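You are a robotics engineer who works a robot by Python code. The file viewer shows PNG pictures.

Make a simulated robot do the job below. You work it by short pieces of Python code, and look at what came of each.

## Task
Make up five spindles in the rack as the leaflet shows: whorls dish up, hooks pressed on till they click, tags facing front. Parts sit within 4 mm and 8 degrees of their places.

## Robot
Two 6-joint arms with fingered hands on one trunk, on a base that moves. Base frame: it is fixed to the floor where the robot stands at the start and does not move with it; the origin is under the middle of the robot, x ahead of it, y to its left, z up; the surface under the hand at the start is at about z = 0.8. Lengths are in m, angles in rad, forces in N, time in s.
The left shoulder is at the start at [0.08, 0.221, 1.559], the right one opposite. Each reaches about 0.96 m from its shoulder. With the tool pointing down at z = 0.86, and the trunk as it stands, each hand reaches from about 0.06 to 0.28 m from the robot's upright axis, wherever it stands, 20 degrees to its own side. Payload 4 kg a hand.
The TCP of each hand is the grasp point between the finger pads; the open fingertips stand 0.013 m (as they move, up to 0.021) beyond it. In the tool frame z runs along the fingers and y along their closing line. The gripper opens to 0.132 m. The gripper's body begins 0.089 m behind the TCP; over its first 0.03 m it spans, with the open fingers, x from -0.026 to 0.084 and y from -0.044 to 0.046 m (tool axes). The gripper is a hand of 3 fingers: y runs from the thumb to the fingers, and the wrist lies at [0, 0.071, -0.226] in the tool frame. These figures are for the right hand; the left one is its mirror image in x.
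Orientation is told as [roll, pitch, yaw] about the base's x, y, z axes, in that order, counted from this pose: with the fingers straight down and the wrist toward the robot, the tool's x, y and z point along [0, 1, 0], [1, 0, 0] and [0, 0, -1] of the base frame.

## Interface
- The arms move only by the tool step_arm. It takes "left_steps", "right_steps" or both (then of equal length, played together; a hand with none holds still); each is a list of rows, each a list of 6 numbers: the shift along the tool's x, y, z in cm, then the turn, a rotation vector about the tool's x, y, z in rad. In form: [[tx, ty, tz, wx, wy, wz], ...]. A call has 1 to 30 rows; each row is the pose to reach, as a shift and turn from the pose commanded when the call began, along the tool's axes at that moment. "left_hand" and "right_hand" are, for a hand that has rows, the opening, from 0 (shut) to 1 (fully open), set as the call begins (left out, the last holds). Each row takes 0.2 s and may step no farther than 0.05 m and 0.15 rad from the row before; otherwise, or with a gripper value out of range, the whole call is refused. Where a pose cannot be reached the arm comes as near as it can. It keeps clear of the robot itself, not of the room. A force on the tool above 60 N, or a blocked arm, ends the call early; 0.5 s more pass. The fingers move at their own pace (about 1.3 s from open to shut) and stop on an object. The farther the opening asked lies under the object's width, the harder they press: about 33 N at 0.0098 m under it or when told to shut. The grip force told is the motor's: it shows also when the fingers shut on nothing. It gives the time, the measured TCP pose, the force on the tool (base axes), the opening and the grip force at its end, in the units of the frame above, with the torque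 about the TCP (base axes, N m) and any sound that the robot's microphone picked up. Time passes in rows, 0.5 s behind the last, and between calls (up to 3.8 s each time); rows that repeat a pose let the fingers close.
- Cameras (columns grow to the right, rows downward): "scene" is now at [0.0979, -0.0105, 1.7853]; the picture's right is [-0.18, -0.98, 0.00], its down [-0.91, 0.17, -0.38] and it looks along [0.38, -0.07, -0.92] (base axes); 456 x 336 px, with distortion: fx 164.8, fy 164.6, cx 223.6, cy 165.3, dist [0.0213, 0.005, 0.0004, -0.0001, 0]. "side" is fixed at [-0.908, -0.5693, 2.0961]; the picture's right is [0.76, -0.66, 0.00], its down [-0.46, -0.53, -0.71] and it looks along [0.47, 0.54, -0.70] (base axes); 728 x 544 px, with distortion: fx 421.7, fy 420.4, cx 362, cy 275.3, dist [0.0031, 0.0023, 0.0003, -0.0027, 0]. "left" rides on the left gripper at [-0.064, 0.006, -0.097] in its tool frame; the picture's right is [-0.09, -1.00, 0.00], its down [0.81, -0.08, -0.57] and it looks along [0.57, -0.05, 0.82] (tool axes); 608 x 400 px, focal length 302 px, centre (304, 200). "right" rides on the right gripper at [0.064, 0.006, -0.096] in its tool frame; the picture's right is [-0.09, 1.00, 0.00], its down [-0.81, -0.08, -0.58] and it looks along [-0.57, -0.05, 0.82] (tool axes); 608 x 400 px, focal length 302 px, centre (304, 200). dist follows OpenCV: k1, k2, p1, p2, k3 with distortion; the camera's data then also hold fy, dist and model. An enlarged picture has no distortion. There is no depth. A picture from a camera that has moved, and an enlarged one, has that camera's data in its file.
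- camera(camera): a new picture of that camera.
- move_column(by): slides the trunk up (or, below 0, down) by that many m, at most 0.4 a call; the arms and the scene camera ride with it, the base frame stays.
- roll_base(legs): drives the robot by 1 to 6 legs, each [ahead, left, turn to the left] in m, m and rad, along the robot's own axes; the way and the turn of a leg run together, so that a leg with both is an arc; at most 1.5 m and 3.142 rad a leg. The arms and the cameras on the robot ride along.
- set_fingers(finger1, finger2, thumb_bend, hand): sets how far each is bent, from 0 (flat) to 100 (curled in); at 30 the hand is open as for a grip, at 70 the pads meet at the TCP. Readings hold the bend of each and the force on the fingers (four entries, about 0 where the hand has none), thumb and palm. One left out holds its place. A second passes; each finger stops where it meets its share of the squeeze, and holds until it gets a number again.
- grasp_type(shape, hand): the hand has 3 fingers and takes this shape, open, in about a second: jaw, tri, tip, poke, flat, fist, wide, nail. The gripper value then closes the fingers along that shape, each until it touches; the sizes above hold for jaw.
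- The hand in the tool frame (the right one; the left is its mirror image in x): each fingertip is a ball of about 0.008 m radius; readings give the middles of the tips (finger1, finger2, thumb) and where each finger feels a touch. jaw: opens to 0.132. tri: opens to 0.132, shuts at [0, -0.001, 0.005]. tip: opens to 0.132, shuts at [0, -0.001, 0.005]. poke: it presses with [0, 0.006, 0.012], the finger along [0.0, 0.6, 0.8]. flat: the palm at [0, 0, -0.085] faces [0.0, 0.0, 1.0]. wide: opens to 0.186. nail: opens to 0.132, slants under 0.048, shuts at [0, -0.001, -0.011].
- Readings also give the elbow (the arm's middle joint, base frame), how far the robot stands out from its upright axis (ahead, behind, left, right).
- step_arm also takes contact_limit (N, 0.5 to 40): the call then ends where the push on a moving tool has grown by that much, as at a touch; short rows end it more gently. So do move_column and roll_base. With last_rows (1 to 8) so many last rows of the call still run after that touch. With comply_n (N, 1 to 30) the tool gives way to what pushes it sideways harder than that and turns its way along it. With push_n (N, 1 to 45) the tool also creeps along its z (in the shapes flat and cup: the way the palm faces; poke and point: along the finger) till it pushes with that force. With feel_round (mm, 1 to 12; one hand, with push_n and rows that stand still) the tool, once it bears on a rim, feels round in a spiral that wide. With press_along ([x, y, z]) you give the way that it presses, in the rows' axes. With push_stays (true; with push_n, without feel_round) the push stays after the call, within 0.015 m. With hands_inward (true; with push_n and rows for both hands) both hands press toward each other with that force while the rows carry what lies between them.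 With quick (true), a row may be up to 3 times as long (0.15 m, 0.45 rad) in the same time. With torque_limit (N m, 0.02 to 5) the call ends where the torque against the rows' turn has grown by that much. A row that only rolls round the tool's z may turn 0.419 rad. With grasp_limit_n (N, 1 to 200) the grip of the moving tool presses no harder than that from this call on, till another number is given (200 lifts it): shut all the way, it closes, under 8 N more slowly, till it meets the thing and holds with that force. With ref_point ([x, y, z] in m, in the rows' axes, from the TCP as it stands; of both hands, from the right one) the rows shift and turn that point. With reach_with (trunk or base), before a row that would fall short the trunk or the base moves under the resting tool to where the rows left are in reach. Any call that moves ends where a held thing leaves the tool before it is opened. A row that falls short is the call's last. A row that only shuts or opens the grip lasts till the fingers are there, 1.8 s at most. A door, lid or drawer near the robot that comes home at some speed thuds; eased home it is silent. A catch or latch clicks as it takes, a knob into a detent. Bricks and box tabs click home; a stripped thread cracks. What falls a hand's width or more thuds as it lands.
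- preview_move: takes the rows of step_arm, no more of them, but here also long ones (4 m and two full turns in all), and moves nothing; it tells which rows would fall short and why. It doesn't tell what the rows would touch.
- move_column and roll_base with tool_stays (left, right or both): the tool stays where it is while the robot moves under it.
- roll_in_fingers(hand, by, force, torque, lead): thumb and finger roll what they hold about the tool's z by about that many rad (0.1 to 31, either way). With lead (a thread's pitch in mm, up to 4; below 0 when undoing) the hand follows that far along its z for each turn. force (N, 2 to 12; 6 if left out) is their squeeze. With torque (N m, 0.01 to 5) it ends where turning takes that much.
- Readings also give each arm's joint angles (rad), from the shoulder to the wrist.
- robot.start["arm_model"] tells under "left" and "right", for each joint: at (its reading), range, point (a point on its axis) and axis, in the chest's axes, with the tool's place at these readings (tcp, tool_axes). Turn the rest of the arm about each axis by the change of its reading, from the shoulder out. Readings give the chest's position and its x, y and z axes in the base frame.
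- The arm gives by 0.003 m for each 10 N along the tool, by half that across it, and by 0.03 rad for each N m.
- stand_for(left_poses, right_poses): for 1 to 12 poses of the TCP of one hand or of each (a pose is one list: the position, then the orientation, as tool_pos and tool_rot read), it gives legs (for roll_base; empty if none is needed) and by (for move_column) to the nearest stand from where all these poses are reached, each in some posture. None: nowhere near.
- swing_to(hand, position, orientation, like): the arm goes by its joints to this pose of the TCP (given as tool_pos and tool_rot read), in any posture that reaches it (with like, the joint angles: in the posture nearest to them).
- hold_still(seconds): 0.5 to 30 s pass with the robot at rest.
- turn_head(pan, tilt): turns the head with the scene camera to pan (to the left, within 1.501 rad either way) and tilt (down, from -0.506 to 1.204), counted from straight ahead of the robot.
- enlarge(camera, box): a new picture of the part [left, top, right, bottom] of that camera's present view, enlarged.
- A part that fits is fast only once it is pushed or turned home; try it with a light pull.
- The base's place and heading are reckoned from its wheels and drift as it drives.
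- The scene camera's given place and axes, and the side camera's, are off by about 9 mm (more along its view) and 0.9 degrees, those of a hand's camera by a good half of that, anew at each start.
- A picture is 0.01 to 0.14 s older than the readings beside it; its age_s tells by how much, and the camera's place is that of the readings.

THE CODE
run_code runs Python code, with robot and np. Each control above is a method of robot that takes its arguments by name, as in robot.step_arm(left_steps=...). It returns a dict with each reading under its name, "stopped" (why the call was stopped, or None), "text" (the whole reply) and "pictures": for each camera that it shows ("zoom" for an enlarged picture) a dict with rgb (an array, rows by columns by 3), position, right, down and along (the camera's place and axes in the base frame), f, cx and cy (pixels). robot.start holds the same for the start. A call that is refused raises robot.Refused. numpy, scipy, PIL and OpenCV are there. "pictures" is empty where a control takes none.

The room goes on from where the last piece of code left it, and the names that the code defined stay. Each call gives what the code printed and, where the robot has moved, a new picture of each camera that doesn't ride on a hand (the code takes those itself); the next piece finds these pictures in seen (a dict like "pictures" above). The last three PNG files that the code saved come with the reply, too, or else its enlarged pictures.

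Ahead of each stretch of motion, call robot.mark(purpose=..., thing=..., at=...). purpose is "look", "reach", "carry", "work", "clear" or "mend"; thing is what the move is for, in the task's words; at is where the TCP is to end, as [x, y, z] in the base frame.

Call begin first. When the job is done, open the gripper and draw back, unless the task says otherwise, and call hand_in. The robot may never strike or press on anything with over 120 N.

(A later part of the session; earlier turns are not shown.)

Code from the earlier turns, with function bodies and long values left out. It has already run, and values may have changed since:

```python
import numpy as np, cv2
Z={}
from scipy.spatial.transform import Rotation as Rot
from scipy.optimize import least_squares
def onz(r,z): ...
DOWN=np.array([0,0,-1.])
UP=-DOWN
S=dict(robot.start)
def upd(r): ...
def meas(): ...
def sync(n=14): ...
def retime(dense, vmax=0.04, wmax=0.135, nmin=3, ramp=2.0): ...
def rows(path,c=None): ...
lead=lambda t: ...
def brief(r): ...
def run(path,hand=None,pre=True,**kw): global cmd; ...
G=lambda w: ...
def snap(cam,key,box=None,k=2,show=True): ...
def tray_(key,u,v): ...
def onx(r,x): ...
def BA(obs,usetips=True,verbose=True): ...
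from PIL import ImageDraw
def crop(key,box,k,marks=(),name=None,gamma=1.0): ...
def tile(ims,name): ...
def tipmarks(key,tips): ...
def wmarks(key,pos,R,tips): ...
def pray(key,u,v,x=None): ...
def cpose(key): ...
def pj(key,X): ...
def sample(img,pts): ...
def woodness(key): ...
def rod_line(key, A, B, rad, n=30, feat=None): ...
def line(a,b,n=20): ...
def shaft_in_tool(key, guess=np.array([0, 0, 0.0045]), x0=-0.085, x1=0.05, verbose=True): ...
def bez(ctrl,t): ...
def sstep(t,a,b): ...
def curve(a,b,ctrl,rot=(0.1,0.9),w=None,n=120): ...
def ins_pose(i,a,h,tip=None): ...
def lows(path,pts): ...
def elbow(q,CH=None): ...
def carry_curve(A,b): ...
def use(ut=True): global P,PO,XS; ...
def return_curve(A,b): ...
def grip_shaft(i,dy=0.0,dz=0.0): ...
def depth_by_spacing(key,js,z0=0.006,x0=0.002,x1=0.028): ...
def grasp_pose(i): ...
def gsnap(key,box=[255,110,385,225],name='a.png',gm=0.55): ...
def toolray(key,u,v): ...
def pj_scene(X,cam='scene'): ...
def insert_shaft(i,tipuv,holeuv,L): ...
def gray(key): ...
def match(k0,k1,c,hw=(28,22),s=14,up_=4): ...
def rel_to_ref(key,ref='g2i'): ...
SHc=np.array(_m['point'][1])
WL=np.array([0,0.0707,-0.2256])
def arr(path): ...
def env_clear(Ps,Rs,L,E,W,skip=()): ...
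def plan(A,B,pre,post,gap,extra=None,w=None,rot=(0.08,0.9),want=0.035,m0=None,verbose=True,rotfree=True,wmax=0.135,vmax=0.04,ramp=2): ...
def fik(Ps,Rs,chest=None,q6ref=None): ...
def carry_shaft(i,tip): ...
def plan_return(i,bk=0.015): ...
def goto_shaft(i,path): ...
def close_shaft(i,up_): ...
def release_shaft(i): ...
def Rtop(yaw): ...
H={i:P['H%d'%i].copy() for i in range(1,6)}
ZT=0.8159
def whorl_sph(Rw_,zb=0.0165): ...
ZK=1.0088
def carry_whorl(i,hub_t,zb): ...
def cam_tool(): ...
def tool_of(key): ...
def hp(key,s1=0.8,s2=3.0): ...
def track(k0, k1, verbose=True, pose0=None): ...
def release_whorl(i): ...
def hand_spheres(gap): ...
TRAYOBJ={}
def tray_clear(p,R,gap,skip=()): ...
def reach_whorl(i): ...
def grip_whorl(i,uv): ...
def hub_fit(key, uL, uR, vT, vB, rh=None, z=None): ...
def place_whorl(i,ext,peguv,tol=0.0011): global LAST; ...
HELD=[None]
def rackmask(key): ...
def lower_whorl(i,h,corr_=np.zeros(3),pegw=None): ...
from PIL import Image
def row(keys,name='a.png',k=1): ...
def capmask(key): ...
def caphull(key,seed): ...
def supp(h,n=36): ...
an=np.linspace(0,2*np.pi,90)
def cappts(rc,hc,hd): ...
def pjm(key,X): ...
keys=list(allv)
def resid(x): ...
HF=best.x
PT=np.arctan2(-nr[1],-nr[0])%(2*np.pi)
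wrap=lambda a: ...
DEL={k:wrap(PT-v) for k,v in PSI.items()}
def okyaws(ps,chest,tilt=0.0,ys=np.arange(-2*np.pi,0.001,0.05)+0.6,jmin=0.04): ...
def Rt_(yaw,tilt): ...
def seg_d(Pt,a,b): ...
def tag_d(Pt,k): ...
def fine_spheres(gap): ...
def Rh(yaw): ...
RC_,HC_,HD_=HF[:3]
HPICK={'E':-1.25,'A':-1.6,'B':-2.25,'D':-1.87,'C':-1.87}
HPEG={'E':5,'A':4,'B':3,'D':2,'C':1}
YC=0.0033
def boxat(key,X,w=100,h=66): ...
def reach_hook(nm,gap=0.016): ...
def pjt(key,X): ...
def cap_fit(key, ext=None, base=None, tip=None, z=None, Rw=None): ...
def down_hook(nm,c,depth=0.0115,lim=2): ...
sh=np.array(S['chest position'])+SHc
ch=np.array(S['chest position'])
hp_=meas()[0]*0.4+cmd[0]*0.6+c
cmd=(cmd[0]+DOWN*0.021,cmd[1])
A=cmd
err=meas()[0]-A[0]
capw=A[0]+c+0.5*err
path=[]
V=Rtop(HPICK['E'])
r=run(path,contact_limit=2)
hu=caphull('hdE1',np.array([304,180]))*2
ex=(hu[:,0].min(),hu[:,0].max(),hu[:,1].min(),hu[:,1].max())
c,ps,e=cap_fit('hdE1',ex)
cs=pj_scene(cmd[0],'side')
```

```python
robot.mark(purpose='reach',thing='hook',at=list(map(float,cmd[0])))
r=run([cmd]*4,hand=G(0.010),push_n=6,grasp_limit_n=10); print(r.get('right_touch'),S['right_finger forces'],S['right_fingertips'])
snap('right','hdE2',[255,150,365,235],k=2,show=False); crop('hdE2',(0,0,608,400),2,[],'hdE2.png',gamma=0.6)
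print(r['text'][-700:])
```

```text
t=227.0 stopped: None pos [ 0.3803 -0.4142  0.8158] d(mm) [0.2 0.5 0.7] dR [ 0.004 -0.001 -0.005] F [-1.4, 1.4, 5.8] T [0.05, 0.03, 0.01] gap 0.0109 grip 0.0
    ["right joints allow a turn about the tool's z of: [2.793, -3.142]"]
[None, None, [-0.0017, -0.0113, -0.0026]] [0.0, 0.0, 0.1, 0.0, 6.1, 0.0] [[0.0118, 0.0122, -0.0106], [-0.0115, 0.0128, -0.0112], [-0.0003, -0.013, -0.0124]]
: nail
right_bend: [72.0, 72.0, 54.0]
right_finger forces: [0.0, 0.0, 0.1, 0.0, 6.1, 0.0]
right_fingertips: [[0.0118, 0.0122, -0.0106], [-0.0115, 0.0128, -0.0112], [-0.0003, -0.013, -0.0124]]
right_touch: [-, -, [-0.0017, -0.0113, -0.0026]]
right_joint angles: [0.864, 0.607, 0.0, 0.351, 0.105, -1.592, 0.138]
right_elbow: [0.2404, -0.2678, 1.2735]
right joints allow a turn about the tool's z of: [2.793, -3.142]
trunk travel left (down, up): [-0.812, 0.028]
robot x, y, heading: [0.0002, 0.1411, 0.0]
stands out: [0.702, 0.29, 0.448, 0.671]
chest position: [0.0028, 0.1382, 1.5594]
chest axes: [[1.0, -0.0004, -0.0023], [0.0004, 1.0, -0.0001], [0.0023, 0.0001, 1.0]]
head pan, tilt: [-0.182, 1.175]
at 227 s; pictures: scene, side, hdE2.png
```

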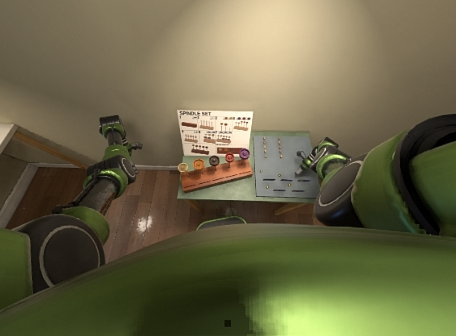

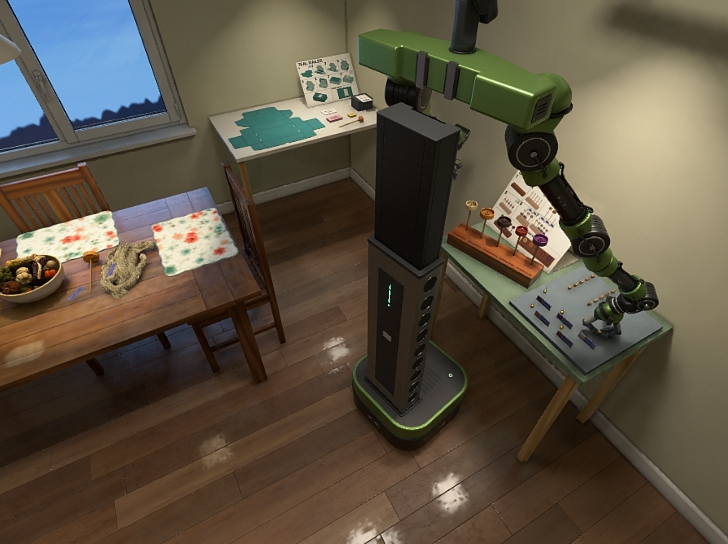

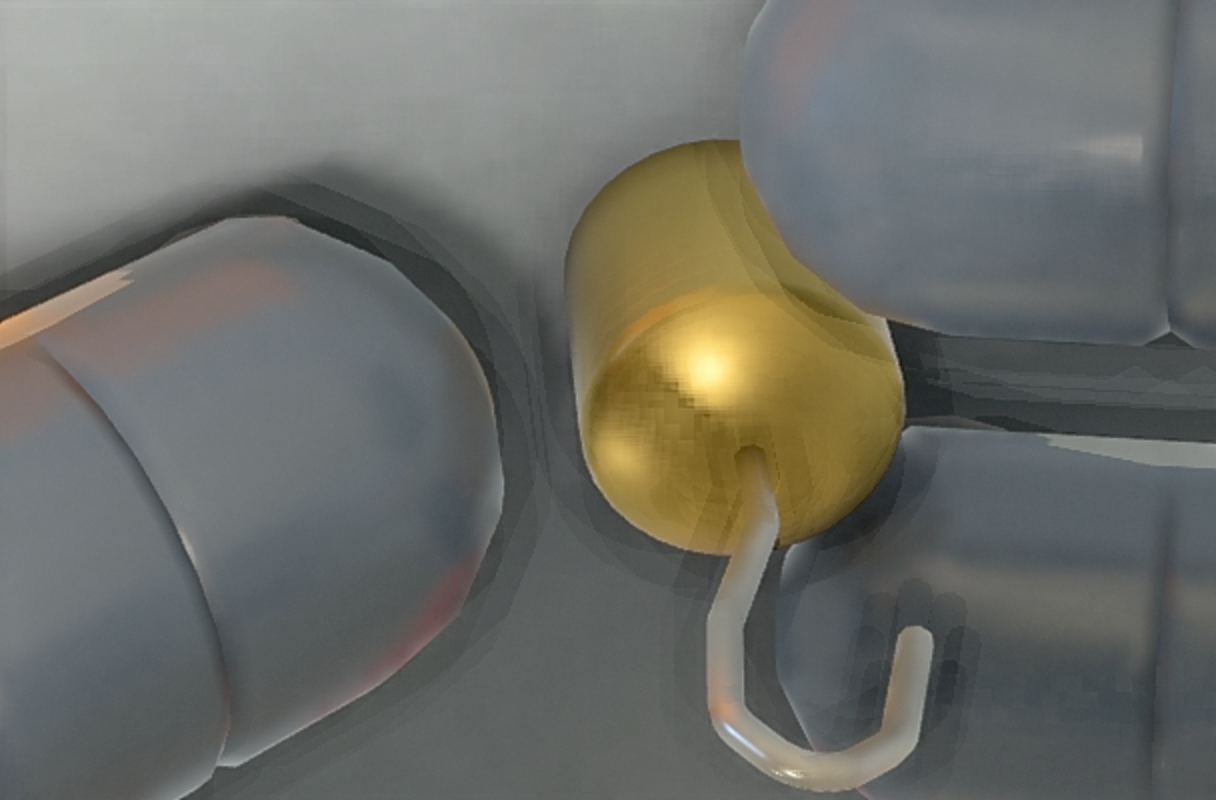

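```python
c,ps,e=cap_fit('hdE2',(565,905,139,555),(750,457),(917,638)); print(c,V.T@c,ps,e)
c1,ps,e=cap_fit('hdE1',(549,904,22,458),(742,352),(913,540)); print(c1,V.T@c1,ps,e)
print([V.T@cmd[1]@np.array(t) for t in S['right_fingertips']])
cs=pj_scene(cmd[0],'side'); snap('side','hdEs2',[cs[0]-10,cs[1]-9,cs[0]+10,cs[1]+6],k=1,show=False); crop('hdEs2',(0,0,728,544),1.5,[],'a.png',gamma=0.6)
```

```text
[ 0.0017 -0.0032  0.0001] [-0.0002  0.0036 -0.0001] 5.00255091247027 [-0.6 -1.6  0.1 -1.8  0.5  1.2  1.5  0.4]
[ 0.0015 -0.0029 -0.002 ] [-0.0002  0.0033  0.002 ] 4.993225891593692 [-0.5 -2.1  0.2 -3.1 -0.2  2.   2.5  0.7]
[array([ 0.0118,  0.0115, -0.0113]), array([-0.0115,  0.0121, -0.0119]), array([-0.0003, -0.0137, -0.0116])]
at 227 s; pictures: a.png
```

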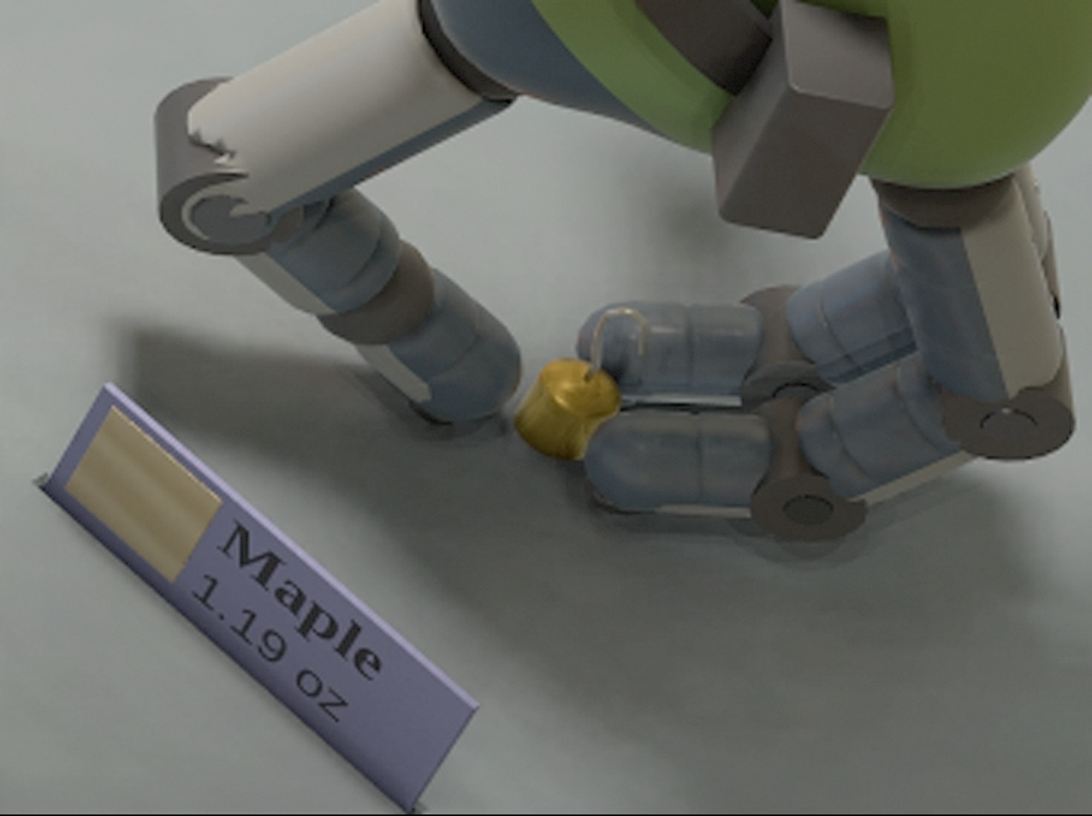

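```python
A=cmd; piv=A[0]+A[1]@np.array([0,-0.012,-0.002]); TILT=-0.03; R=Rh(HPICK['E']); p=piv-R@np.array([0,-0.012,-0.002])
r=run([(0.5*(p+A[0]),Rt_(HPICK['E'],-0.045))]+[(p,R)]*4,hand=0.0,push_n=8,grasp_limit_n=3); print(r.get('right_touch'),S['right_finger forces'],S['right_fingertips'])
NB=[255,150,365,235]
snap('right','hgE6',NB,k=2,show=False); crop('hgE6',(0,0,608,400),2,[],'hgE6.png',gamma=0.6)
```

```text
right hand would fall short: row 4, 5 (row 4: the arm is stretched; short by 0.003 m and 0.0 rad; the last pose is in reach with the trunk moved by -0.05 m; with reach_with the robot looks for a place from which the rows are in reach)
right fingertips at the last pose, as now bent (base frame): [[0.397, -0.419, 0.826], [0.376, -0.432, 0.826], [0.373, -0.403, 0.827]]
Traceback (most recent call last):
  File "code129", line 2, in <module>
    r=run([(0.5*(p+A[0]),Rt_(HPICK['E'],-0.045))]+[(p,R)]*4,hand=0.0,push_n=8,grasp_limit_n=3); print(r.get('right_touch'),S['right_finger forces'],S['right_fingertips'])
  File "code18", line 16, in run
    if 'every row is in reach' not in t: print(t); raise RuntimeError('preview')
                                                   ^^^^^^^^^^^^^^^^^^^^^^^^^^^^^
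RuntimeError: preview
at 227 s; pictures: scene, side
```

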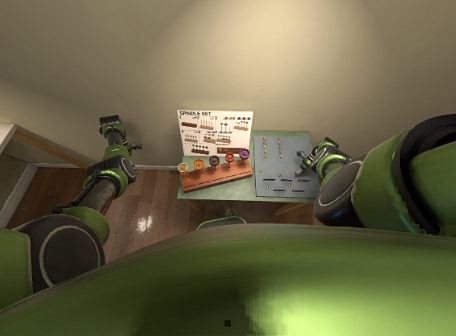

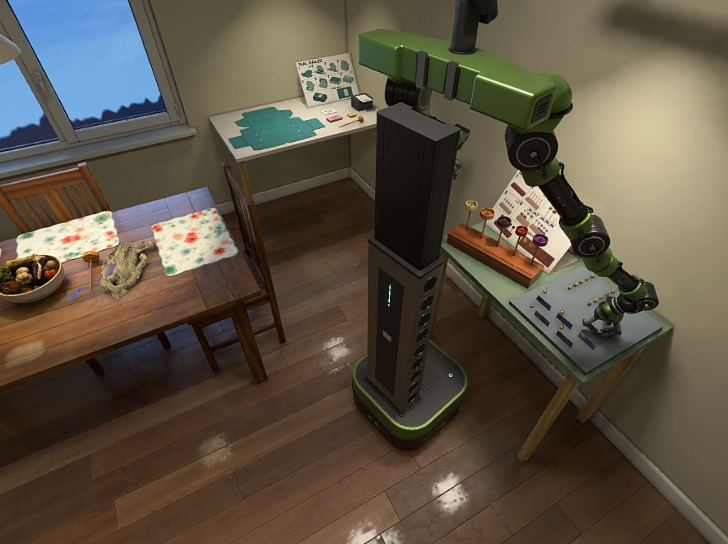

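```python
TILT=-0.06
r=run([cmd]*4,hand=0.0,push_n=8,grasp_limit_n=3); print(r.get('right_touch'),S['right_finger forces'],S['right_fingertips'])
NB=[255,150,365,235]
snap('right','hgE6',NB,k=2,show=False); crop('hgE6',(0,0,608,400),2,[],'hgE6.png',gamma=0.6)
```

```text
t=228.6 stopped: None pos [ 0.3801 -0.4146  0.8145] d(mm) [ 0.4 -0.1  0.9] dR [ 0.005  0.    -0.007] F [-0.9, 3.6, 7.8] T [0.02, 0.05, 0.01] gap 0.0031 grip 2.9
    ["right joints allow a turn about the tool's z of: [2.793, -0.698]"]
[[0.0066, 0.0053, -0.0106], [-0.0059, 0.007, -0.0105], [-0.0013, -0.005, -0.0053]] [1.8, 1.5, 0.0, 0.0, 9.8, 0.0] [[0.0116, 0.0095, -0.0111], [-0.0118, 0.0089, -0.0104], [0.0003, -0.0091, -0.014]]
at 229 s; pictures: scene, side, hgE6.png
```

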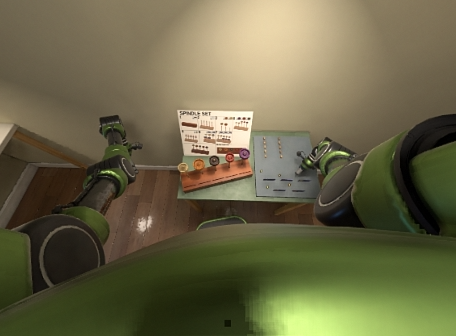

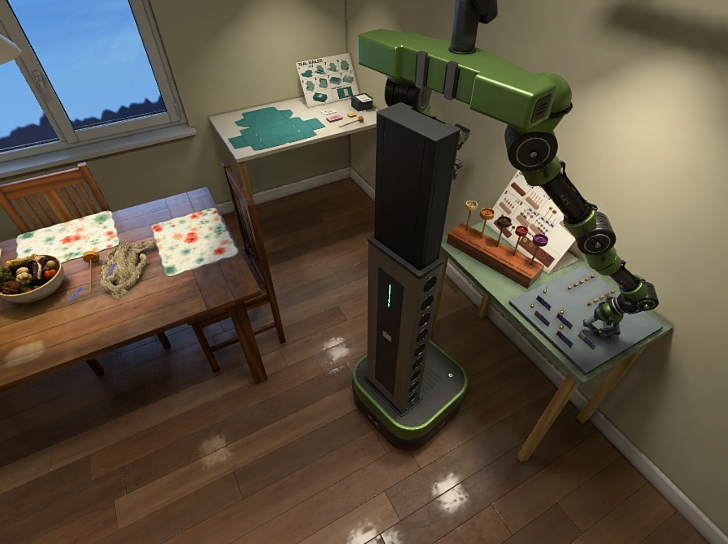

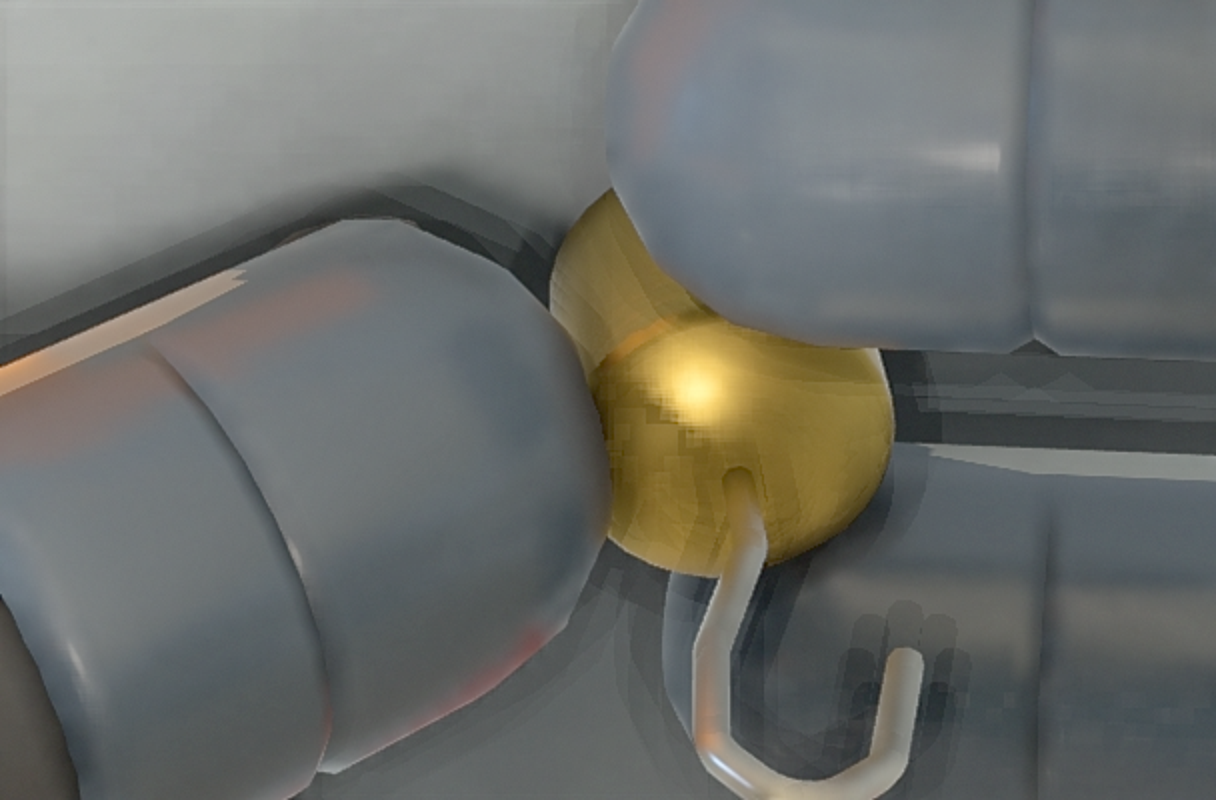

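```python
c,ps,e=cap_fit('hgE6',(550,894,None,577),(738,478),(905,658)); print(c,V.T@c,ps,e)
robot.mark(purpose='carry',thing='hook',at=list(map(float,H[5]*[1,1,0]+UP*1.0)))
A=cmd
r=run([(A[0]+UP*z,A[1]) for z in (0.002,0.005,0.008,0.009)],grasp_limit_n=2)
print(S['right_fingertips'],S['right_finger forces'],r.get('right_touch'))
snap('right','hgE7',NB,k=2,show=False); crop('hgE7',(0,0,608,400),2,[(738/2,478/2,3,'lime'),(905/2,658/2,3,'lime')],'hgE7.png',gamma=0.6)
```

```text
[ 0.0015 -0.0026  0.0015] [-0.      0.003  -0.0015] 5.053714409200866 [ 0.2 -2.  -2.3 -0.9  1.6  2.4  0.5]
t=229.9 stopped: None pos [ 0.3811 -0.4149  0.8216] d(mm) [ 1.4 -0.4 -1. ] dR [ 0.005 -0.001 -0.005] F [-0.7, 0.2, -0.7] T [-0.02, 0.01, 0.04] gap 0.002 grip 2.0
    ["right joints allow a turn about the tool's z of: [2.793, -3.142]"]
[[0.012, 0.0094, -0.0102], [-0.0118, 0.0089, -0.0104], [-0.0001, -0.0102, -0.0119]] [1.4, 1.1, 0.0, 0.0, 1.4, 0.0] [[0.0061, 0.0055, -0.0107], [-0.0045, 0.006, -0.0109], [0.0004, -0.002, -0.0111]]
at 230 s; pictures: scene, side, hgE7.png
```

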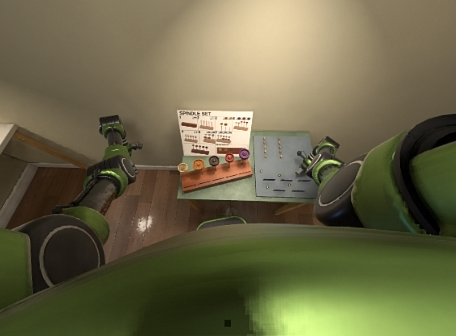

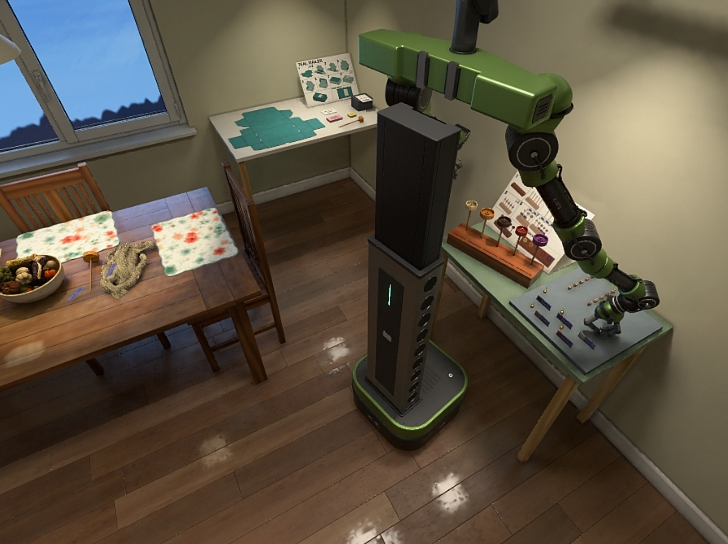

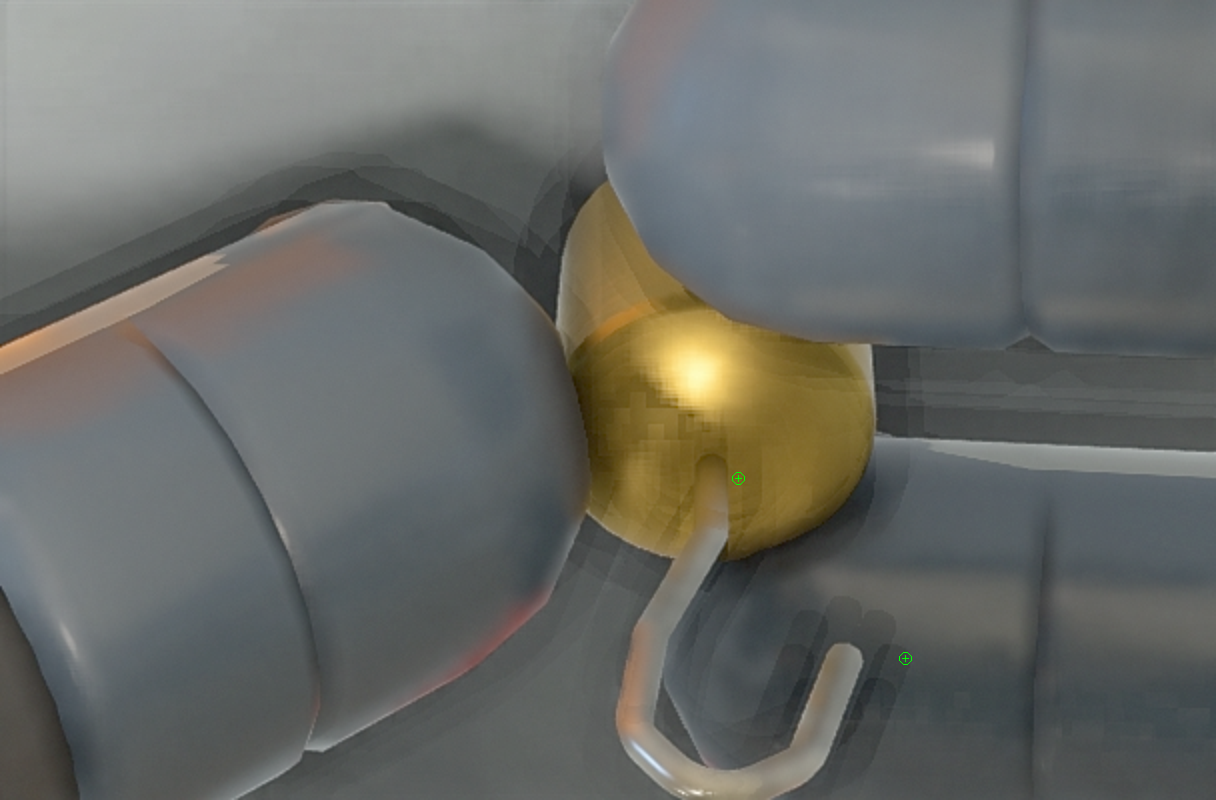

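```python
j=keys.index('hkA1'); cA=np.array([HF[12+2*j],HF[13+2*j],ZT]); uA=np.array([np.cos(HF[7]),np.sin(HF[7]),0])
def rect(key,c0,u,s=24):
    rr,zz=np.meshgrid(np.arange(-9,9,1/s)*1e-3,np.arange(34,8,-1/s)*1e-3); X=c0+rr.reshape(-1,1)*u+zz.reshape(-1,1)*UP; uv=pjm(key,X)-0.5
    im=cv2.remap(np.asarray(Z[key]['rgb']),uv[:,0].reshape(rr.shape).astype(np.float32),uv[:,1].reshape(rr.shape).astype(np.float32),cv2.INTER_CUBIC)
    im=Image.fromarray(im); d=ImageDraw.Draw(im)
    for r_ in range(-8,9,2): d.line([(r_+9)*s,0,(r_+9)*s,8],fill='red'); d.text(((r_+9)*s+2,8),str(r_),fill='red')
    for z_ in range(10,34,2): d.line([0,(34-z_)*s,8,(34-z_)*s],fill='red'); d.text((10,(34-z_)*s-5),str(z_),fill='red')
    return im
j=keys.index('hkE5'); cE=np.array([HF[12+2*j],HF[13+2*j],ZT]); uE=np.array([np.cos(HF[11]),np.sin(HF[11]),0])
tile([rect('hkA1',cA,uA),rect('hkE5',cE,uE)],'a.png')
```

```text
at 230 s; pictures: a.png
```

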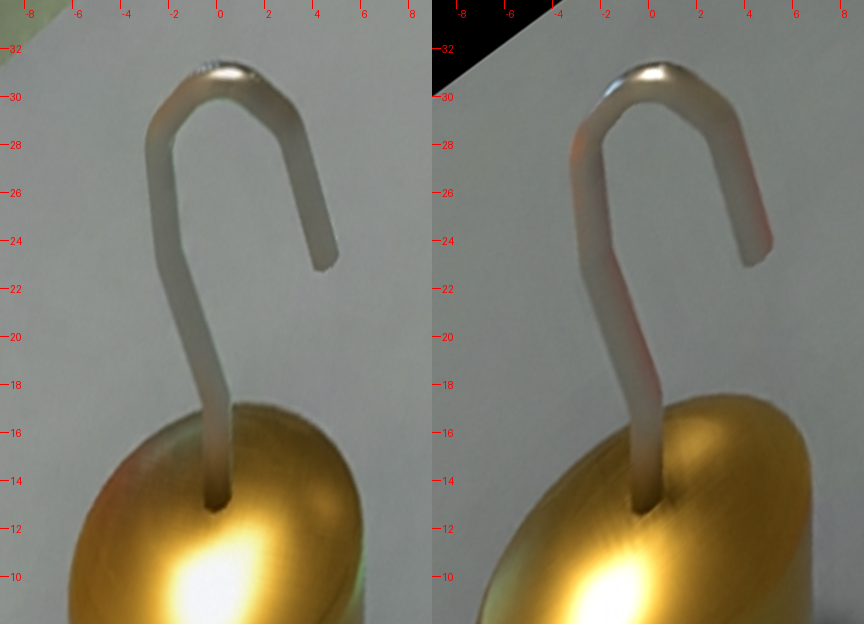

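```python
WV={'base':(0,13.2),'kink':(0,17.2),'knee':(-2.0,23.2),'sh':(-2.5,28.0),'tip':(4.55,23.3)}
WPOLY=np.array([(0,13.2),(0,17.2),(-2,23.2),(-2.5,28),(-1.3,30.1),(0.2,30.7),(1.5,30.3),(3.0,28.6),(4.55,23.3)])*1e-3
def hook_pose(x): # bottom middle (tool), tilt x,y, spin ; hook's up = -z of the tool when untilted
    Rm=Rot.from_rotvec([x[3],x[4],0]).as_matrix(); return np.array(x[:3]),Rm@np.array([np.cos(x[5]),np.sin(x[5]),0]),Rm@np.array([0,0,-1.0])
def hook_fit(key,pk,ext=None,x0=None,zprior=None):
    pts=cappts(RC_,HC_,HD_)
    def res(x):
        c,u,a=hook_pose(x); w=np.cross(a,u); out=[]
        for n_,uv in pk.items(): out+=list((pjt(key,c+1e-3*(WV[n_][0]*u+WV[n_][1]*a))[0]-uv)*(1 if n_ in('base','tip') else np.array([1,0.35])))
        if ext is not None:
            uv=pjt(key,c+pts@np.array([u,w,a])); m=[uv[:,0].min(),uv[:,0].max(),uv[:,1].min(),uv[:,1].max()]; out+=[m[j]-ext[j] for j in range(4) if ext[j] is not None]
        out.append(x[0]/0.0002)
        if zprior is not None: out.append((x[2]-zprior)/0.0003)
        return np.array(out)
    s=min((least_squares(res,[0,0.003,0,0,0,a] if x0 is None else x0,x_scale=[1e-3]*3+[0.05]*3) for a in (0,1.6,3.1,4.7)),key=lambda s:s.cost)
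    c,u,a=hook_pose(s.x); print('bottom',np.round(c*1000,2),'up',np.round(a,3),'open',np.round(u,2),'res',np.round(s.fun,1)); return s.x
def show_hook(key,x,name):
    c,u,a=hook_pose(x); im=crop(key,(0,0,608,400),2,[],gamma=0.6); d=ImageDraw.Draw(im); w=np.cross(a,u)
    d.line([tuple(q) for q in pjt(key,c+WPOLY@np.array([u,a]))],fill='lime')
    for z in (0,HC_): d.line([tuple(q) for q in pjt(key,c+RC_*(np.cos(an)[:,None]*u+np.sin(an)[:,None]*w)+z*a)],fill='lime')
    im.save(name)
print('true up in tool',cmd[1].T@UP)
x6=hook_fit('hgE6',dict(base=(738,478),kink=(749,548),knee=(711,655),sh=(712,740),tip=(905,658)),(550,894,None,577))
x7=hook_fit('hgE7',dict(base=(711,466),kink=(710,535),knee=(651,638),sh=(633,722),tip=(845,654)),(557,876,None,561))
show_hook('hgE7',x7,'a.png')
```

```text
true up in tool [-0.0003  0.0595 -0.9982]
bottom [-0.09  3.11 -1.46] up [ 0.011  0.059 -0.998] open [-0.2   0.98  0.06] res [-0.9  1.   0.9 -1.2 -0.3 -2.1 -1.3  0.8  2.5  0.4  0.6 -1.6 -0.7 -0.4]
bottom [-0.47  3.81  0.12] up [ 0.003 -0.056 -0.998] open [-0.18  0.98 -0.06] res [ 2.4  0.5  2.3 -0.9 -0.1 -1.5 -1.8  1.4  1.1  0.2 -3.2 -0.8 -0.8 -2.3]
at 230 s; pictures: a.png
```

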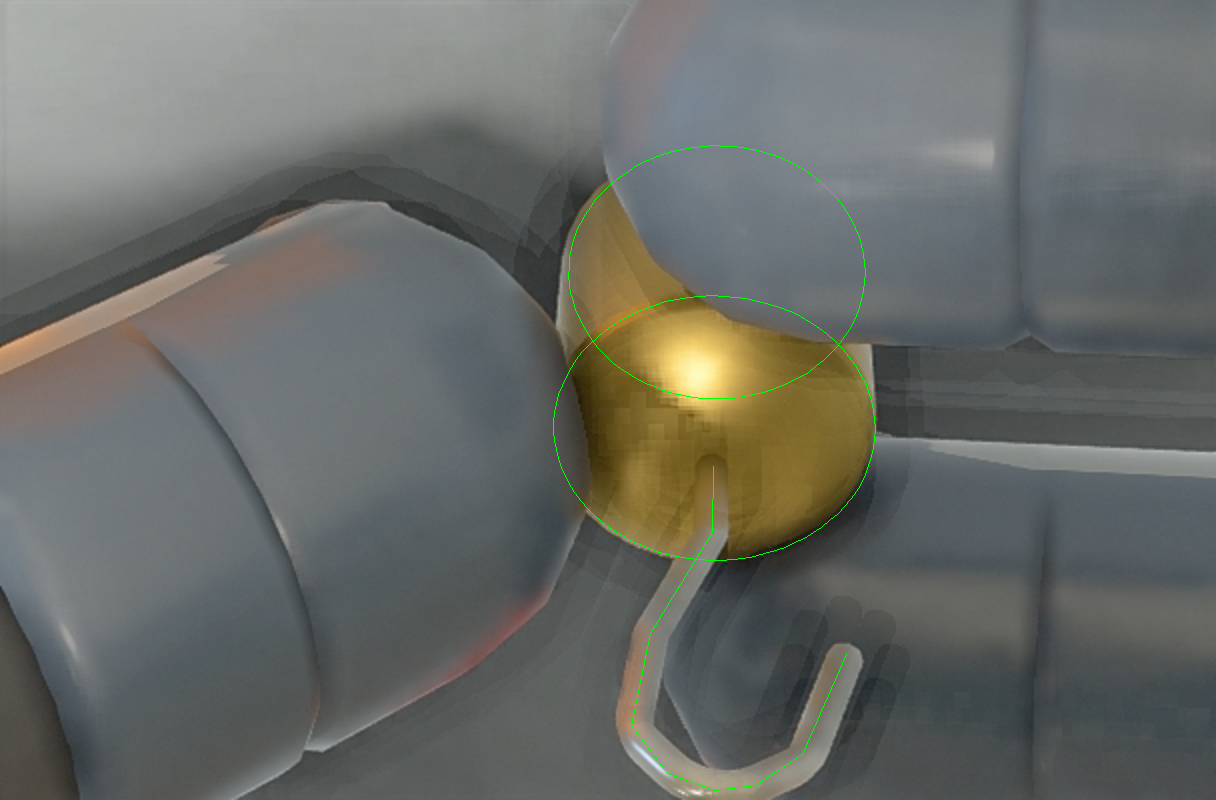

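```python
print('nail g20: j2',onx(toolray('hnE2',878,277),0.0215),'j1',onx(toolray('hnE2',1160,370),0.0235),'thumb j1',onx(toolray('hnE2',125,533),0.0115),'thumb j2',onx(toolray('hnE2',408,458),0.0))
print('jaw g16: j2',onx(toolray('haE',818,259),0.0215),'j1',onx(toolray('haE',1012,352),0.0235),'thumb j1',onx(toolray('haE',258,483),0.0115),'thumb j2',onx(toolray('haE',467,405),0.0))
def R_for_hook(x,psi=PT):
    c,u,a=hook_pose(x); return np.array([[np.cos(psi),np.sin(psi),0],[-np.sin(psi),np.cos(psi),0],[0,0,1]]).T@np.array([u,np.cross(a,u),a])
R5=R_for_hook(x7); print(R5, np.arctan2(R5[1,1],R5[0,1]))
for dz in (0.002,0.02):
    Q,E_,W_,eb,jm=fik((H[5]*[1,1,0]+UP*(1.0+dz))[None],R5[None]); print(Q,eb,jm)
snap('right','hgE7f',k=2,show=False); crop('hgE7f',(0,0,608,400),2,[],'a.png',gamma=0.7)
```

```text
nail g20: j2 [ 0.0215  0.0368 -0.0198] j1 [ 0.0235  0.052  -0.0492] thumb j1 [ 0.0115 -0.0589 -0.0483] thumb j2 [ 0.     -0.0347 -0.0244]
jaw g16: j2 [ 0.0215  0.0308 -0.0119] j1 [ 0.0235  0.0412 -0.0441] thumb j1 [ 0.0115 -0.046  -0.0411] thumb j2 [-0.     -0.0278 -0.0109]
[[ 0.2473 -0.9674  0.0545]
 [-0.9689 -0.247   0.0113]
 [ 0.0026 -0.0556 -0.9984]] -2.8915740392490425
[[-0.0317 -0.1972  0.      1.9891  0.1673 -1.0616  2.8966]] [0.0597] [0.1053]
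[[-0.0317 -0.1904  0.      2.0359  0.1627 -1.1144  2.9065]] [0.0609] [0.0954]
at 230 s; pictures: a.png
```

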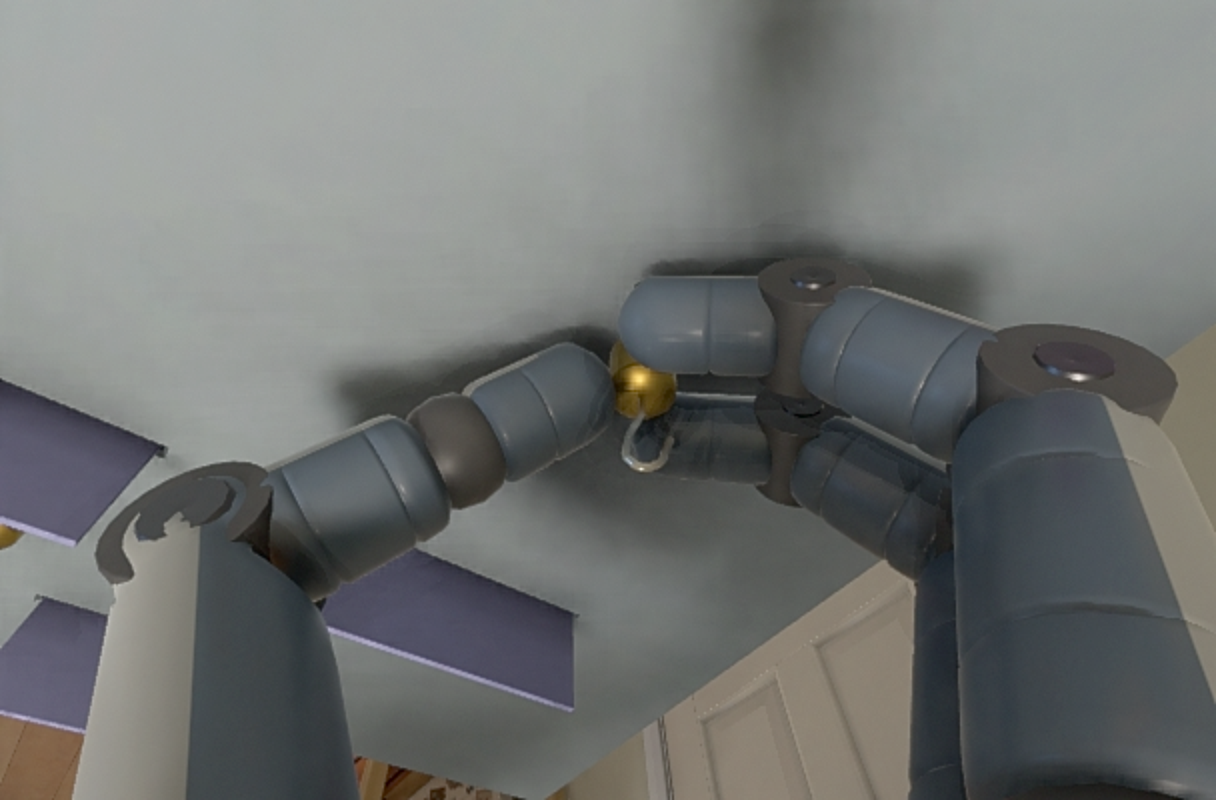

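```python
hand_spheres_jaw=hand_spheres
def nail_pts(gap):
    d=(gap-0.02)/2; out=[]
    for x in (0.012,-0.012): out.append([np.array([x,0.018+d,-0.0106]),np.array([x,0.0368+0.9*d,-0.0198-0.2*d]),np.array([x,0.052+0.6*d,-0.0492-0.3*d]),np.array([x,0.033,-0.09])])
    out.append([np.array([0,-0.019-d,-0.0122]),np.array([0,-0.0347-0.9*d,-0.0244-0.2*d]),np.array([0,-0.0589-0.6*d,-0.0483-0.3*d]),np.array([0,-0.033,-0.09])])
    return out
def hand_spheres_nail(gap):
    L=[]; rs=[0.0085,0.0098,0.012,0.012]
    for pts in nail_pts(gap):
        L.append((*(pts[0]+[0,0,0.008]),0.004))
        for k in range(3):
            for t in (0,.5): L.append((*(pts[k]*(1-t)+pts[k+1]*t),rs[k]*(1-t)+rs[k+1]*t))
    return np.vstack([L,hand_spheres_jaw(gap)[18:]])
hand_spheres=hand_spheres_nail
def peg_guess(i):
    return np.array([H[i][0],H[i][1],ZK])
def carry_hook(nm,x,psi=PT,back=0.018,hov=0.005,vmax=0.048):
    i=HPEG[nm]; A=cmd; R=R_for_hook(x,psi); c,u,a=hook_pose(x); fin=peg_guess(i)+UP*hov-R@c; xh=R[:,0]*[1,1,0]
    b=(fin-xh*back+UP*0.002,R)
    path=plan(A,b,[A[0]+UP*0.05,A[0]+UP*0.12],[b[0]-xh*0.025+UP*0.035],0.004,rot=(0.08,0.92),want=0.035,vmax=vmax,wmax=0.148)
    robot.mark(purpose='carry',thing='hook',at=list(map(float,fin+DOWN*(hov+0.009))))
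    r=run(path); print(S['right_finger forces'],r.get('right_touch'))
    snap('right','hp%d'%i,k=2,show=False); snap('right','hp%dz'%i,[250,95,370,245],k=2,show=False); snap('right','hp%dh'%i,HB2,k=2,show=False)
HB2=[255,160,365,245]
del TRAYOBJ['hookE']
x7[0]=-0.0002; x7[2]=-0.0003
carry_hook('E',x7,psi=PT+0.04)
crop('hp5z',(0,0,608,400),2,[],'a.png',gamma=0.7); show_hook('hp5h',x7,'b.png')
```

```text
rows 17 elbow 0.062 jm 0.09 dq 0.21 qend [-0.08 -0.19  0.    2.02  0.16 -1.1   2.91] {'trayparts': 0.03, 'sp4': 0.055, 'sp5': 0.015}
t=234.6 stopped: None pos [ 0.4639 -0.0349  1.0156] d(mm) [ 0.2 -0.6 -0.1] dR [ 0.002 -0.002 -0.002] F [0.0, -0.4, -0.5] T [-0.01, 0.02, 0.03] gap 0.0018 grip 2.2
    ["right joints allow a turn about the tool's z of: [0.0, -1.571]"]
[0.9, 1.0, 0.0, 0.0, 1.1, 0.0] [[0.0057, 0.0057, -0.0099], [-0.0055, 0.0064, -0.0109], [0.0002, -0.0019, -0.0108]]
at 235 s; pictures: scene, side, a.png, b.png
```

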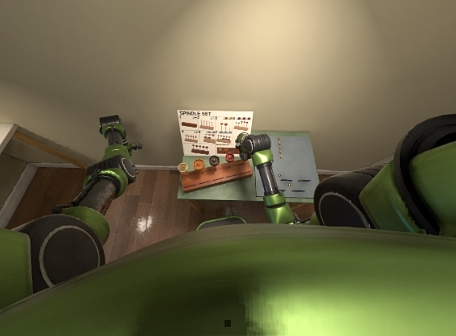

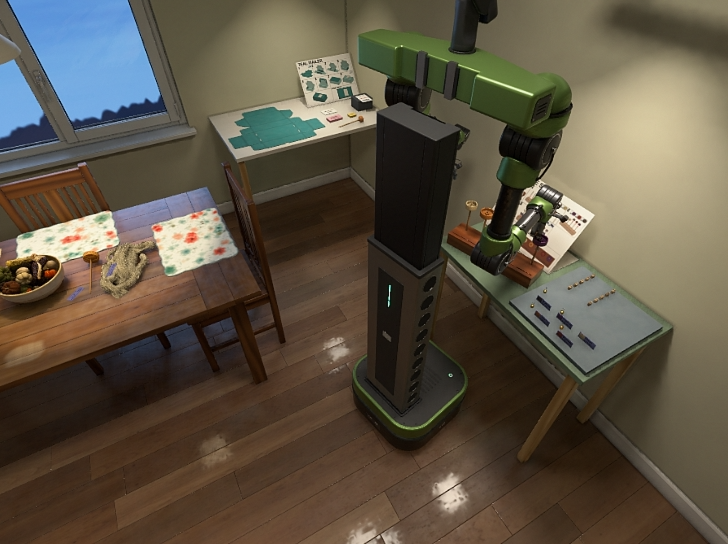

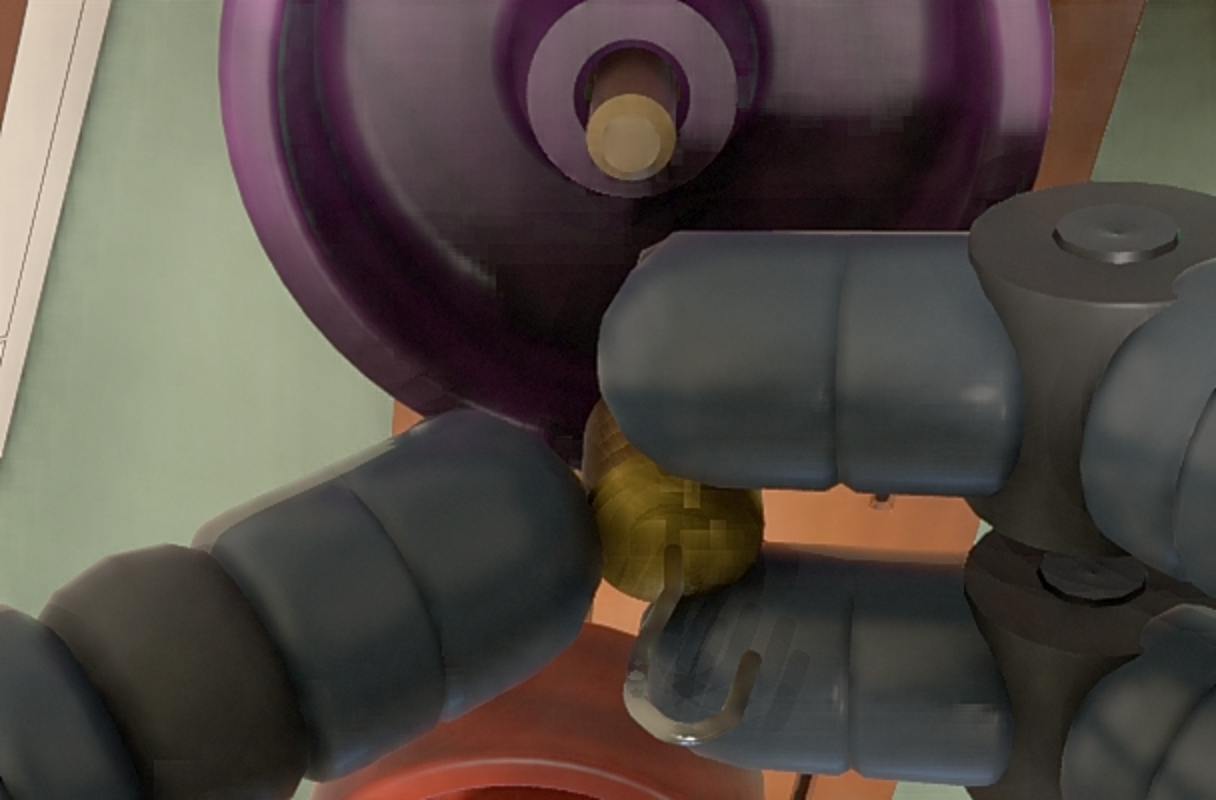

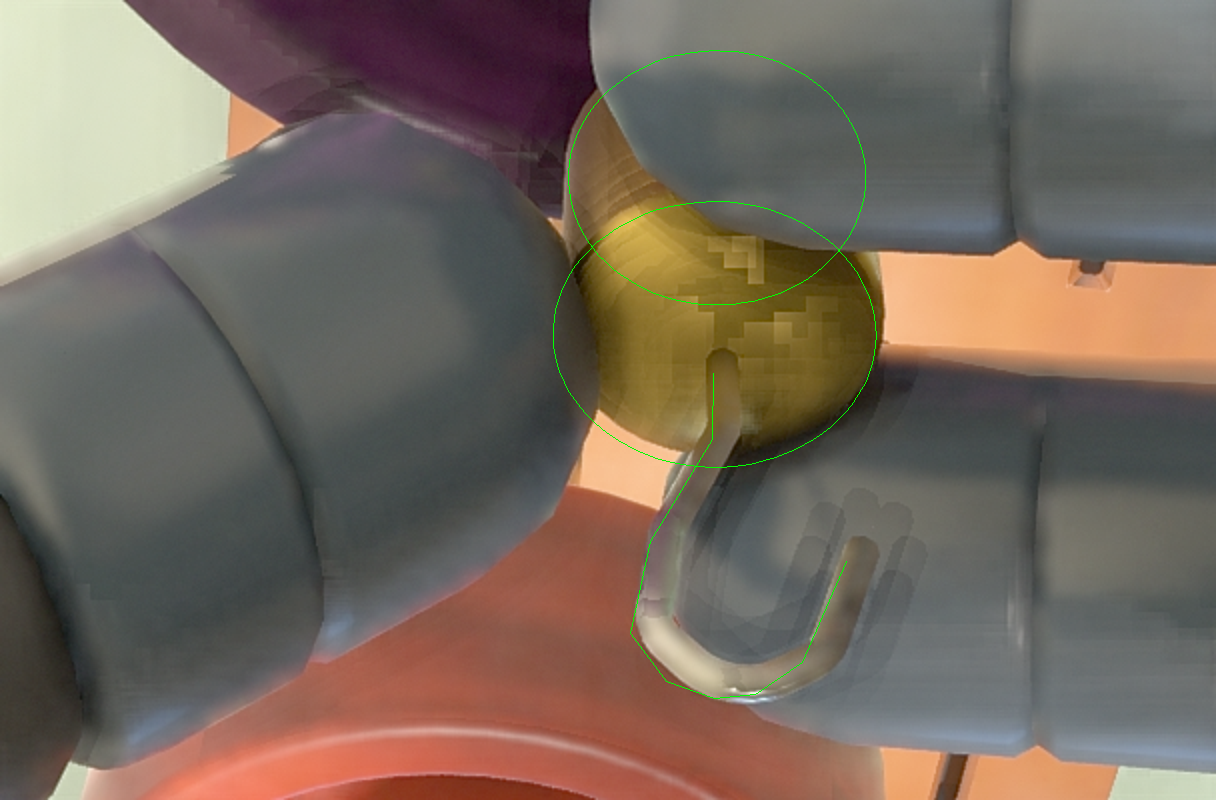

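```python
def rot_about(Rn,p,R,c): return p+R@c-Rn@c
def over_peg(i,x,peguv,hov=0.003,psi=None):
    key='hp%dz'%i; c,u,a=hook_pose(x); pt,Rt=tool_of(key); pegw=onz(pray(key,*peguv),ZK); A=cmd
    print('peg',pegw,'lean',np.round((pegw-H[i])[:2]*1000,1),'in tool',np.round(Rt.T@(pegw-pt)*1000,1))
    aw=A[1]@a; w=np.cross(aw,UP); Rn=Rot.from_rotvec(w).as_matrix()@A[1]; print('level by',w)
    dl=pegw+UP*hov-(pt+Rt@c); err=pt-A[0]; err[2]=0
    tg=rot_about(Rn,A[0]+dl+0.5*err,A[1],c)
    run(retime(curve(A,(tg,Rn),[A[0]+dl*[0.8,0.8,0.2]]),vmax=0.012,ramp=1)); snap('right','hh%d'%i,k=2,show=False); snap('right','hh%dh'%i,HB2,k=2,show=False)
    HELD[0]=0; p1,R1=track('hp%d'%i,'hh%d'%i); e=pegw-(p1+R1@c); print('peg - cap (base, mm)',np.round(e*1000,2),'tool',np.round(R1.T@e*1000,2))
    global LAST; LAST=(pegw,c,e); show_hook('hh%dh'%i,x,'b.png'); crop('hh%d'%i,(150,60,470,290),3.5,[],'a.png',gamma=0.7)
x8=hook_fit('hp5h',dict(base=(722,360),kink=(725,428),knee=(668,530),sh=(654,612),tip=(861,547)),(564,884,None,453))
over_peg(5,x8,(631,144))
```

```text
bottom [-0.28  3.94  0.7 ] up [-0.002 -0.035 -0.999] open [-0.21  0.98 -0.03] res [ 1.5 -0.4  0.1 -1.   0.5 -1.6 -1.2  1.7  1.1  0.4 -1.1 -0.8  0.1 -1.4]
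peg [ 0.4649 -0.0541  1.0088] lean [-0.1 -1.7] in tool [19.4  2.9  7.2]
level by [-0.0013  0.0209  0.    ]
t=235.7 stopped: None pos [ 0.4687 -0.053   1.0113] d(mm) [-1.   0.1 -0.9] dR [-0.001  0.001 -0.002] F [0.2, 0.0, -0.3] T [-0.03, 0.0, 0.01] gap 0.0013 grip 2.0
    ["right joints allow a turn about the tool's z of: [0.0, -1.571]"]
track n 1127 corr 0.98 dx [ 0.   -0.89 -0.21] drot [-0.0005 -0.0001  0.    ]
peg - cap (base, mm) [ 0.9   0.7  -2.52] tool [-0.42 -0.98  2.55]
at 236 s; pictures: scene, side, b.png, a.png
```

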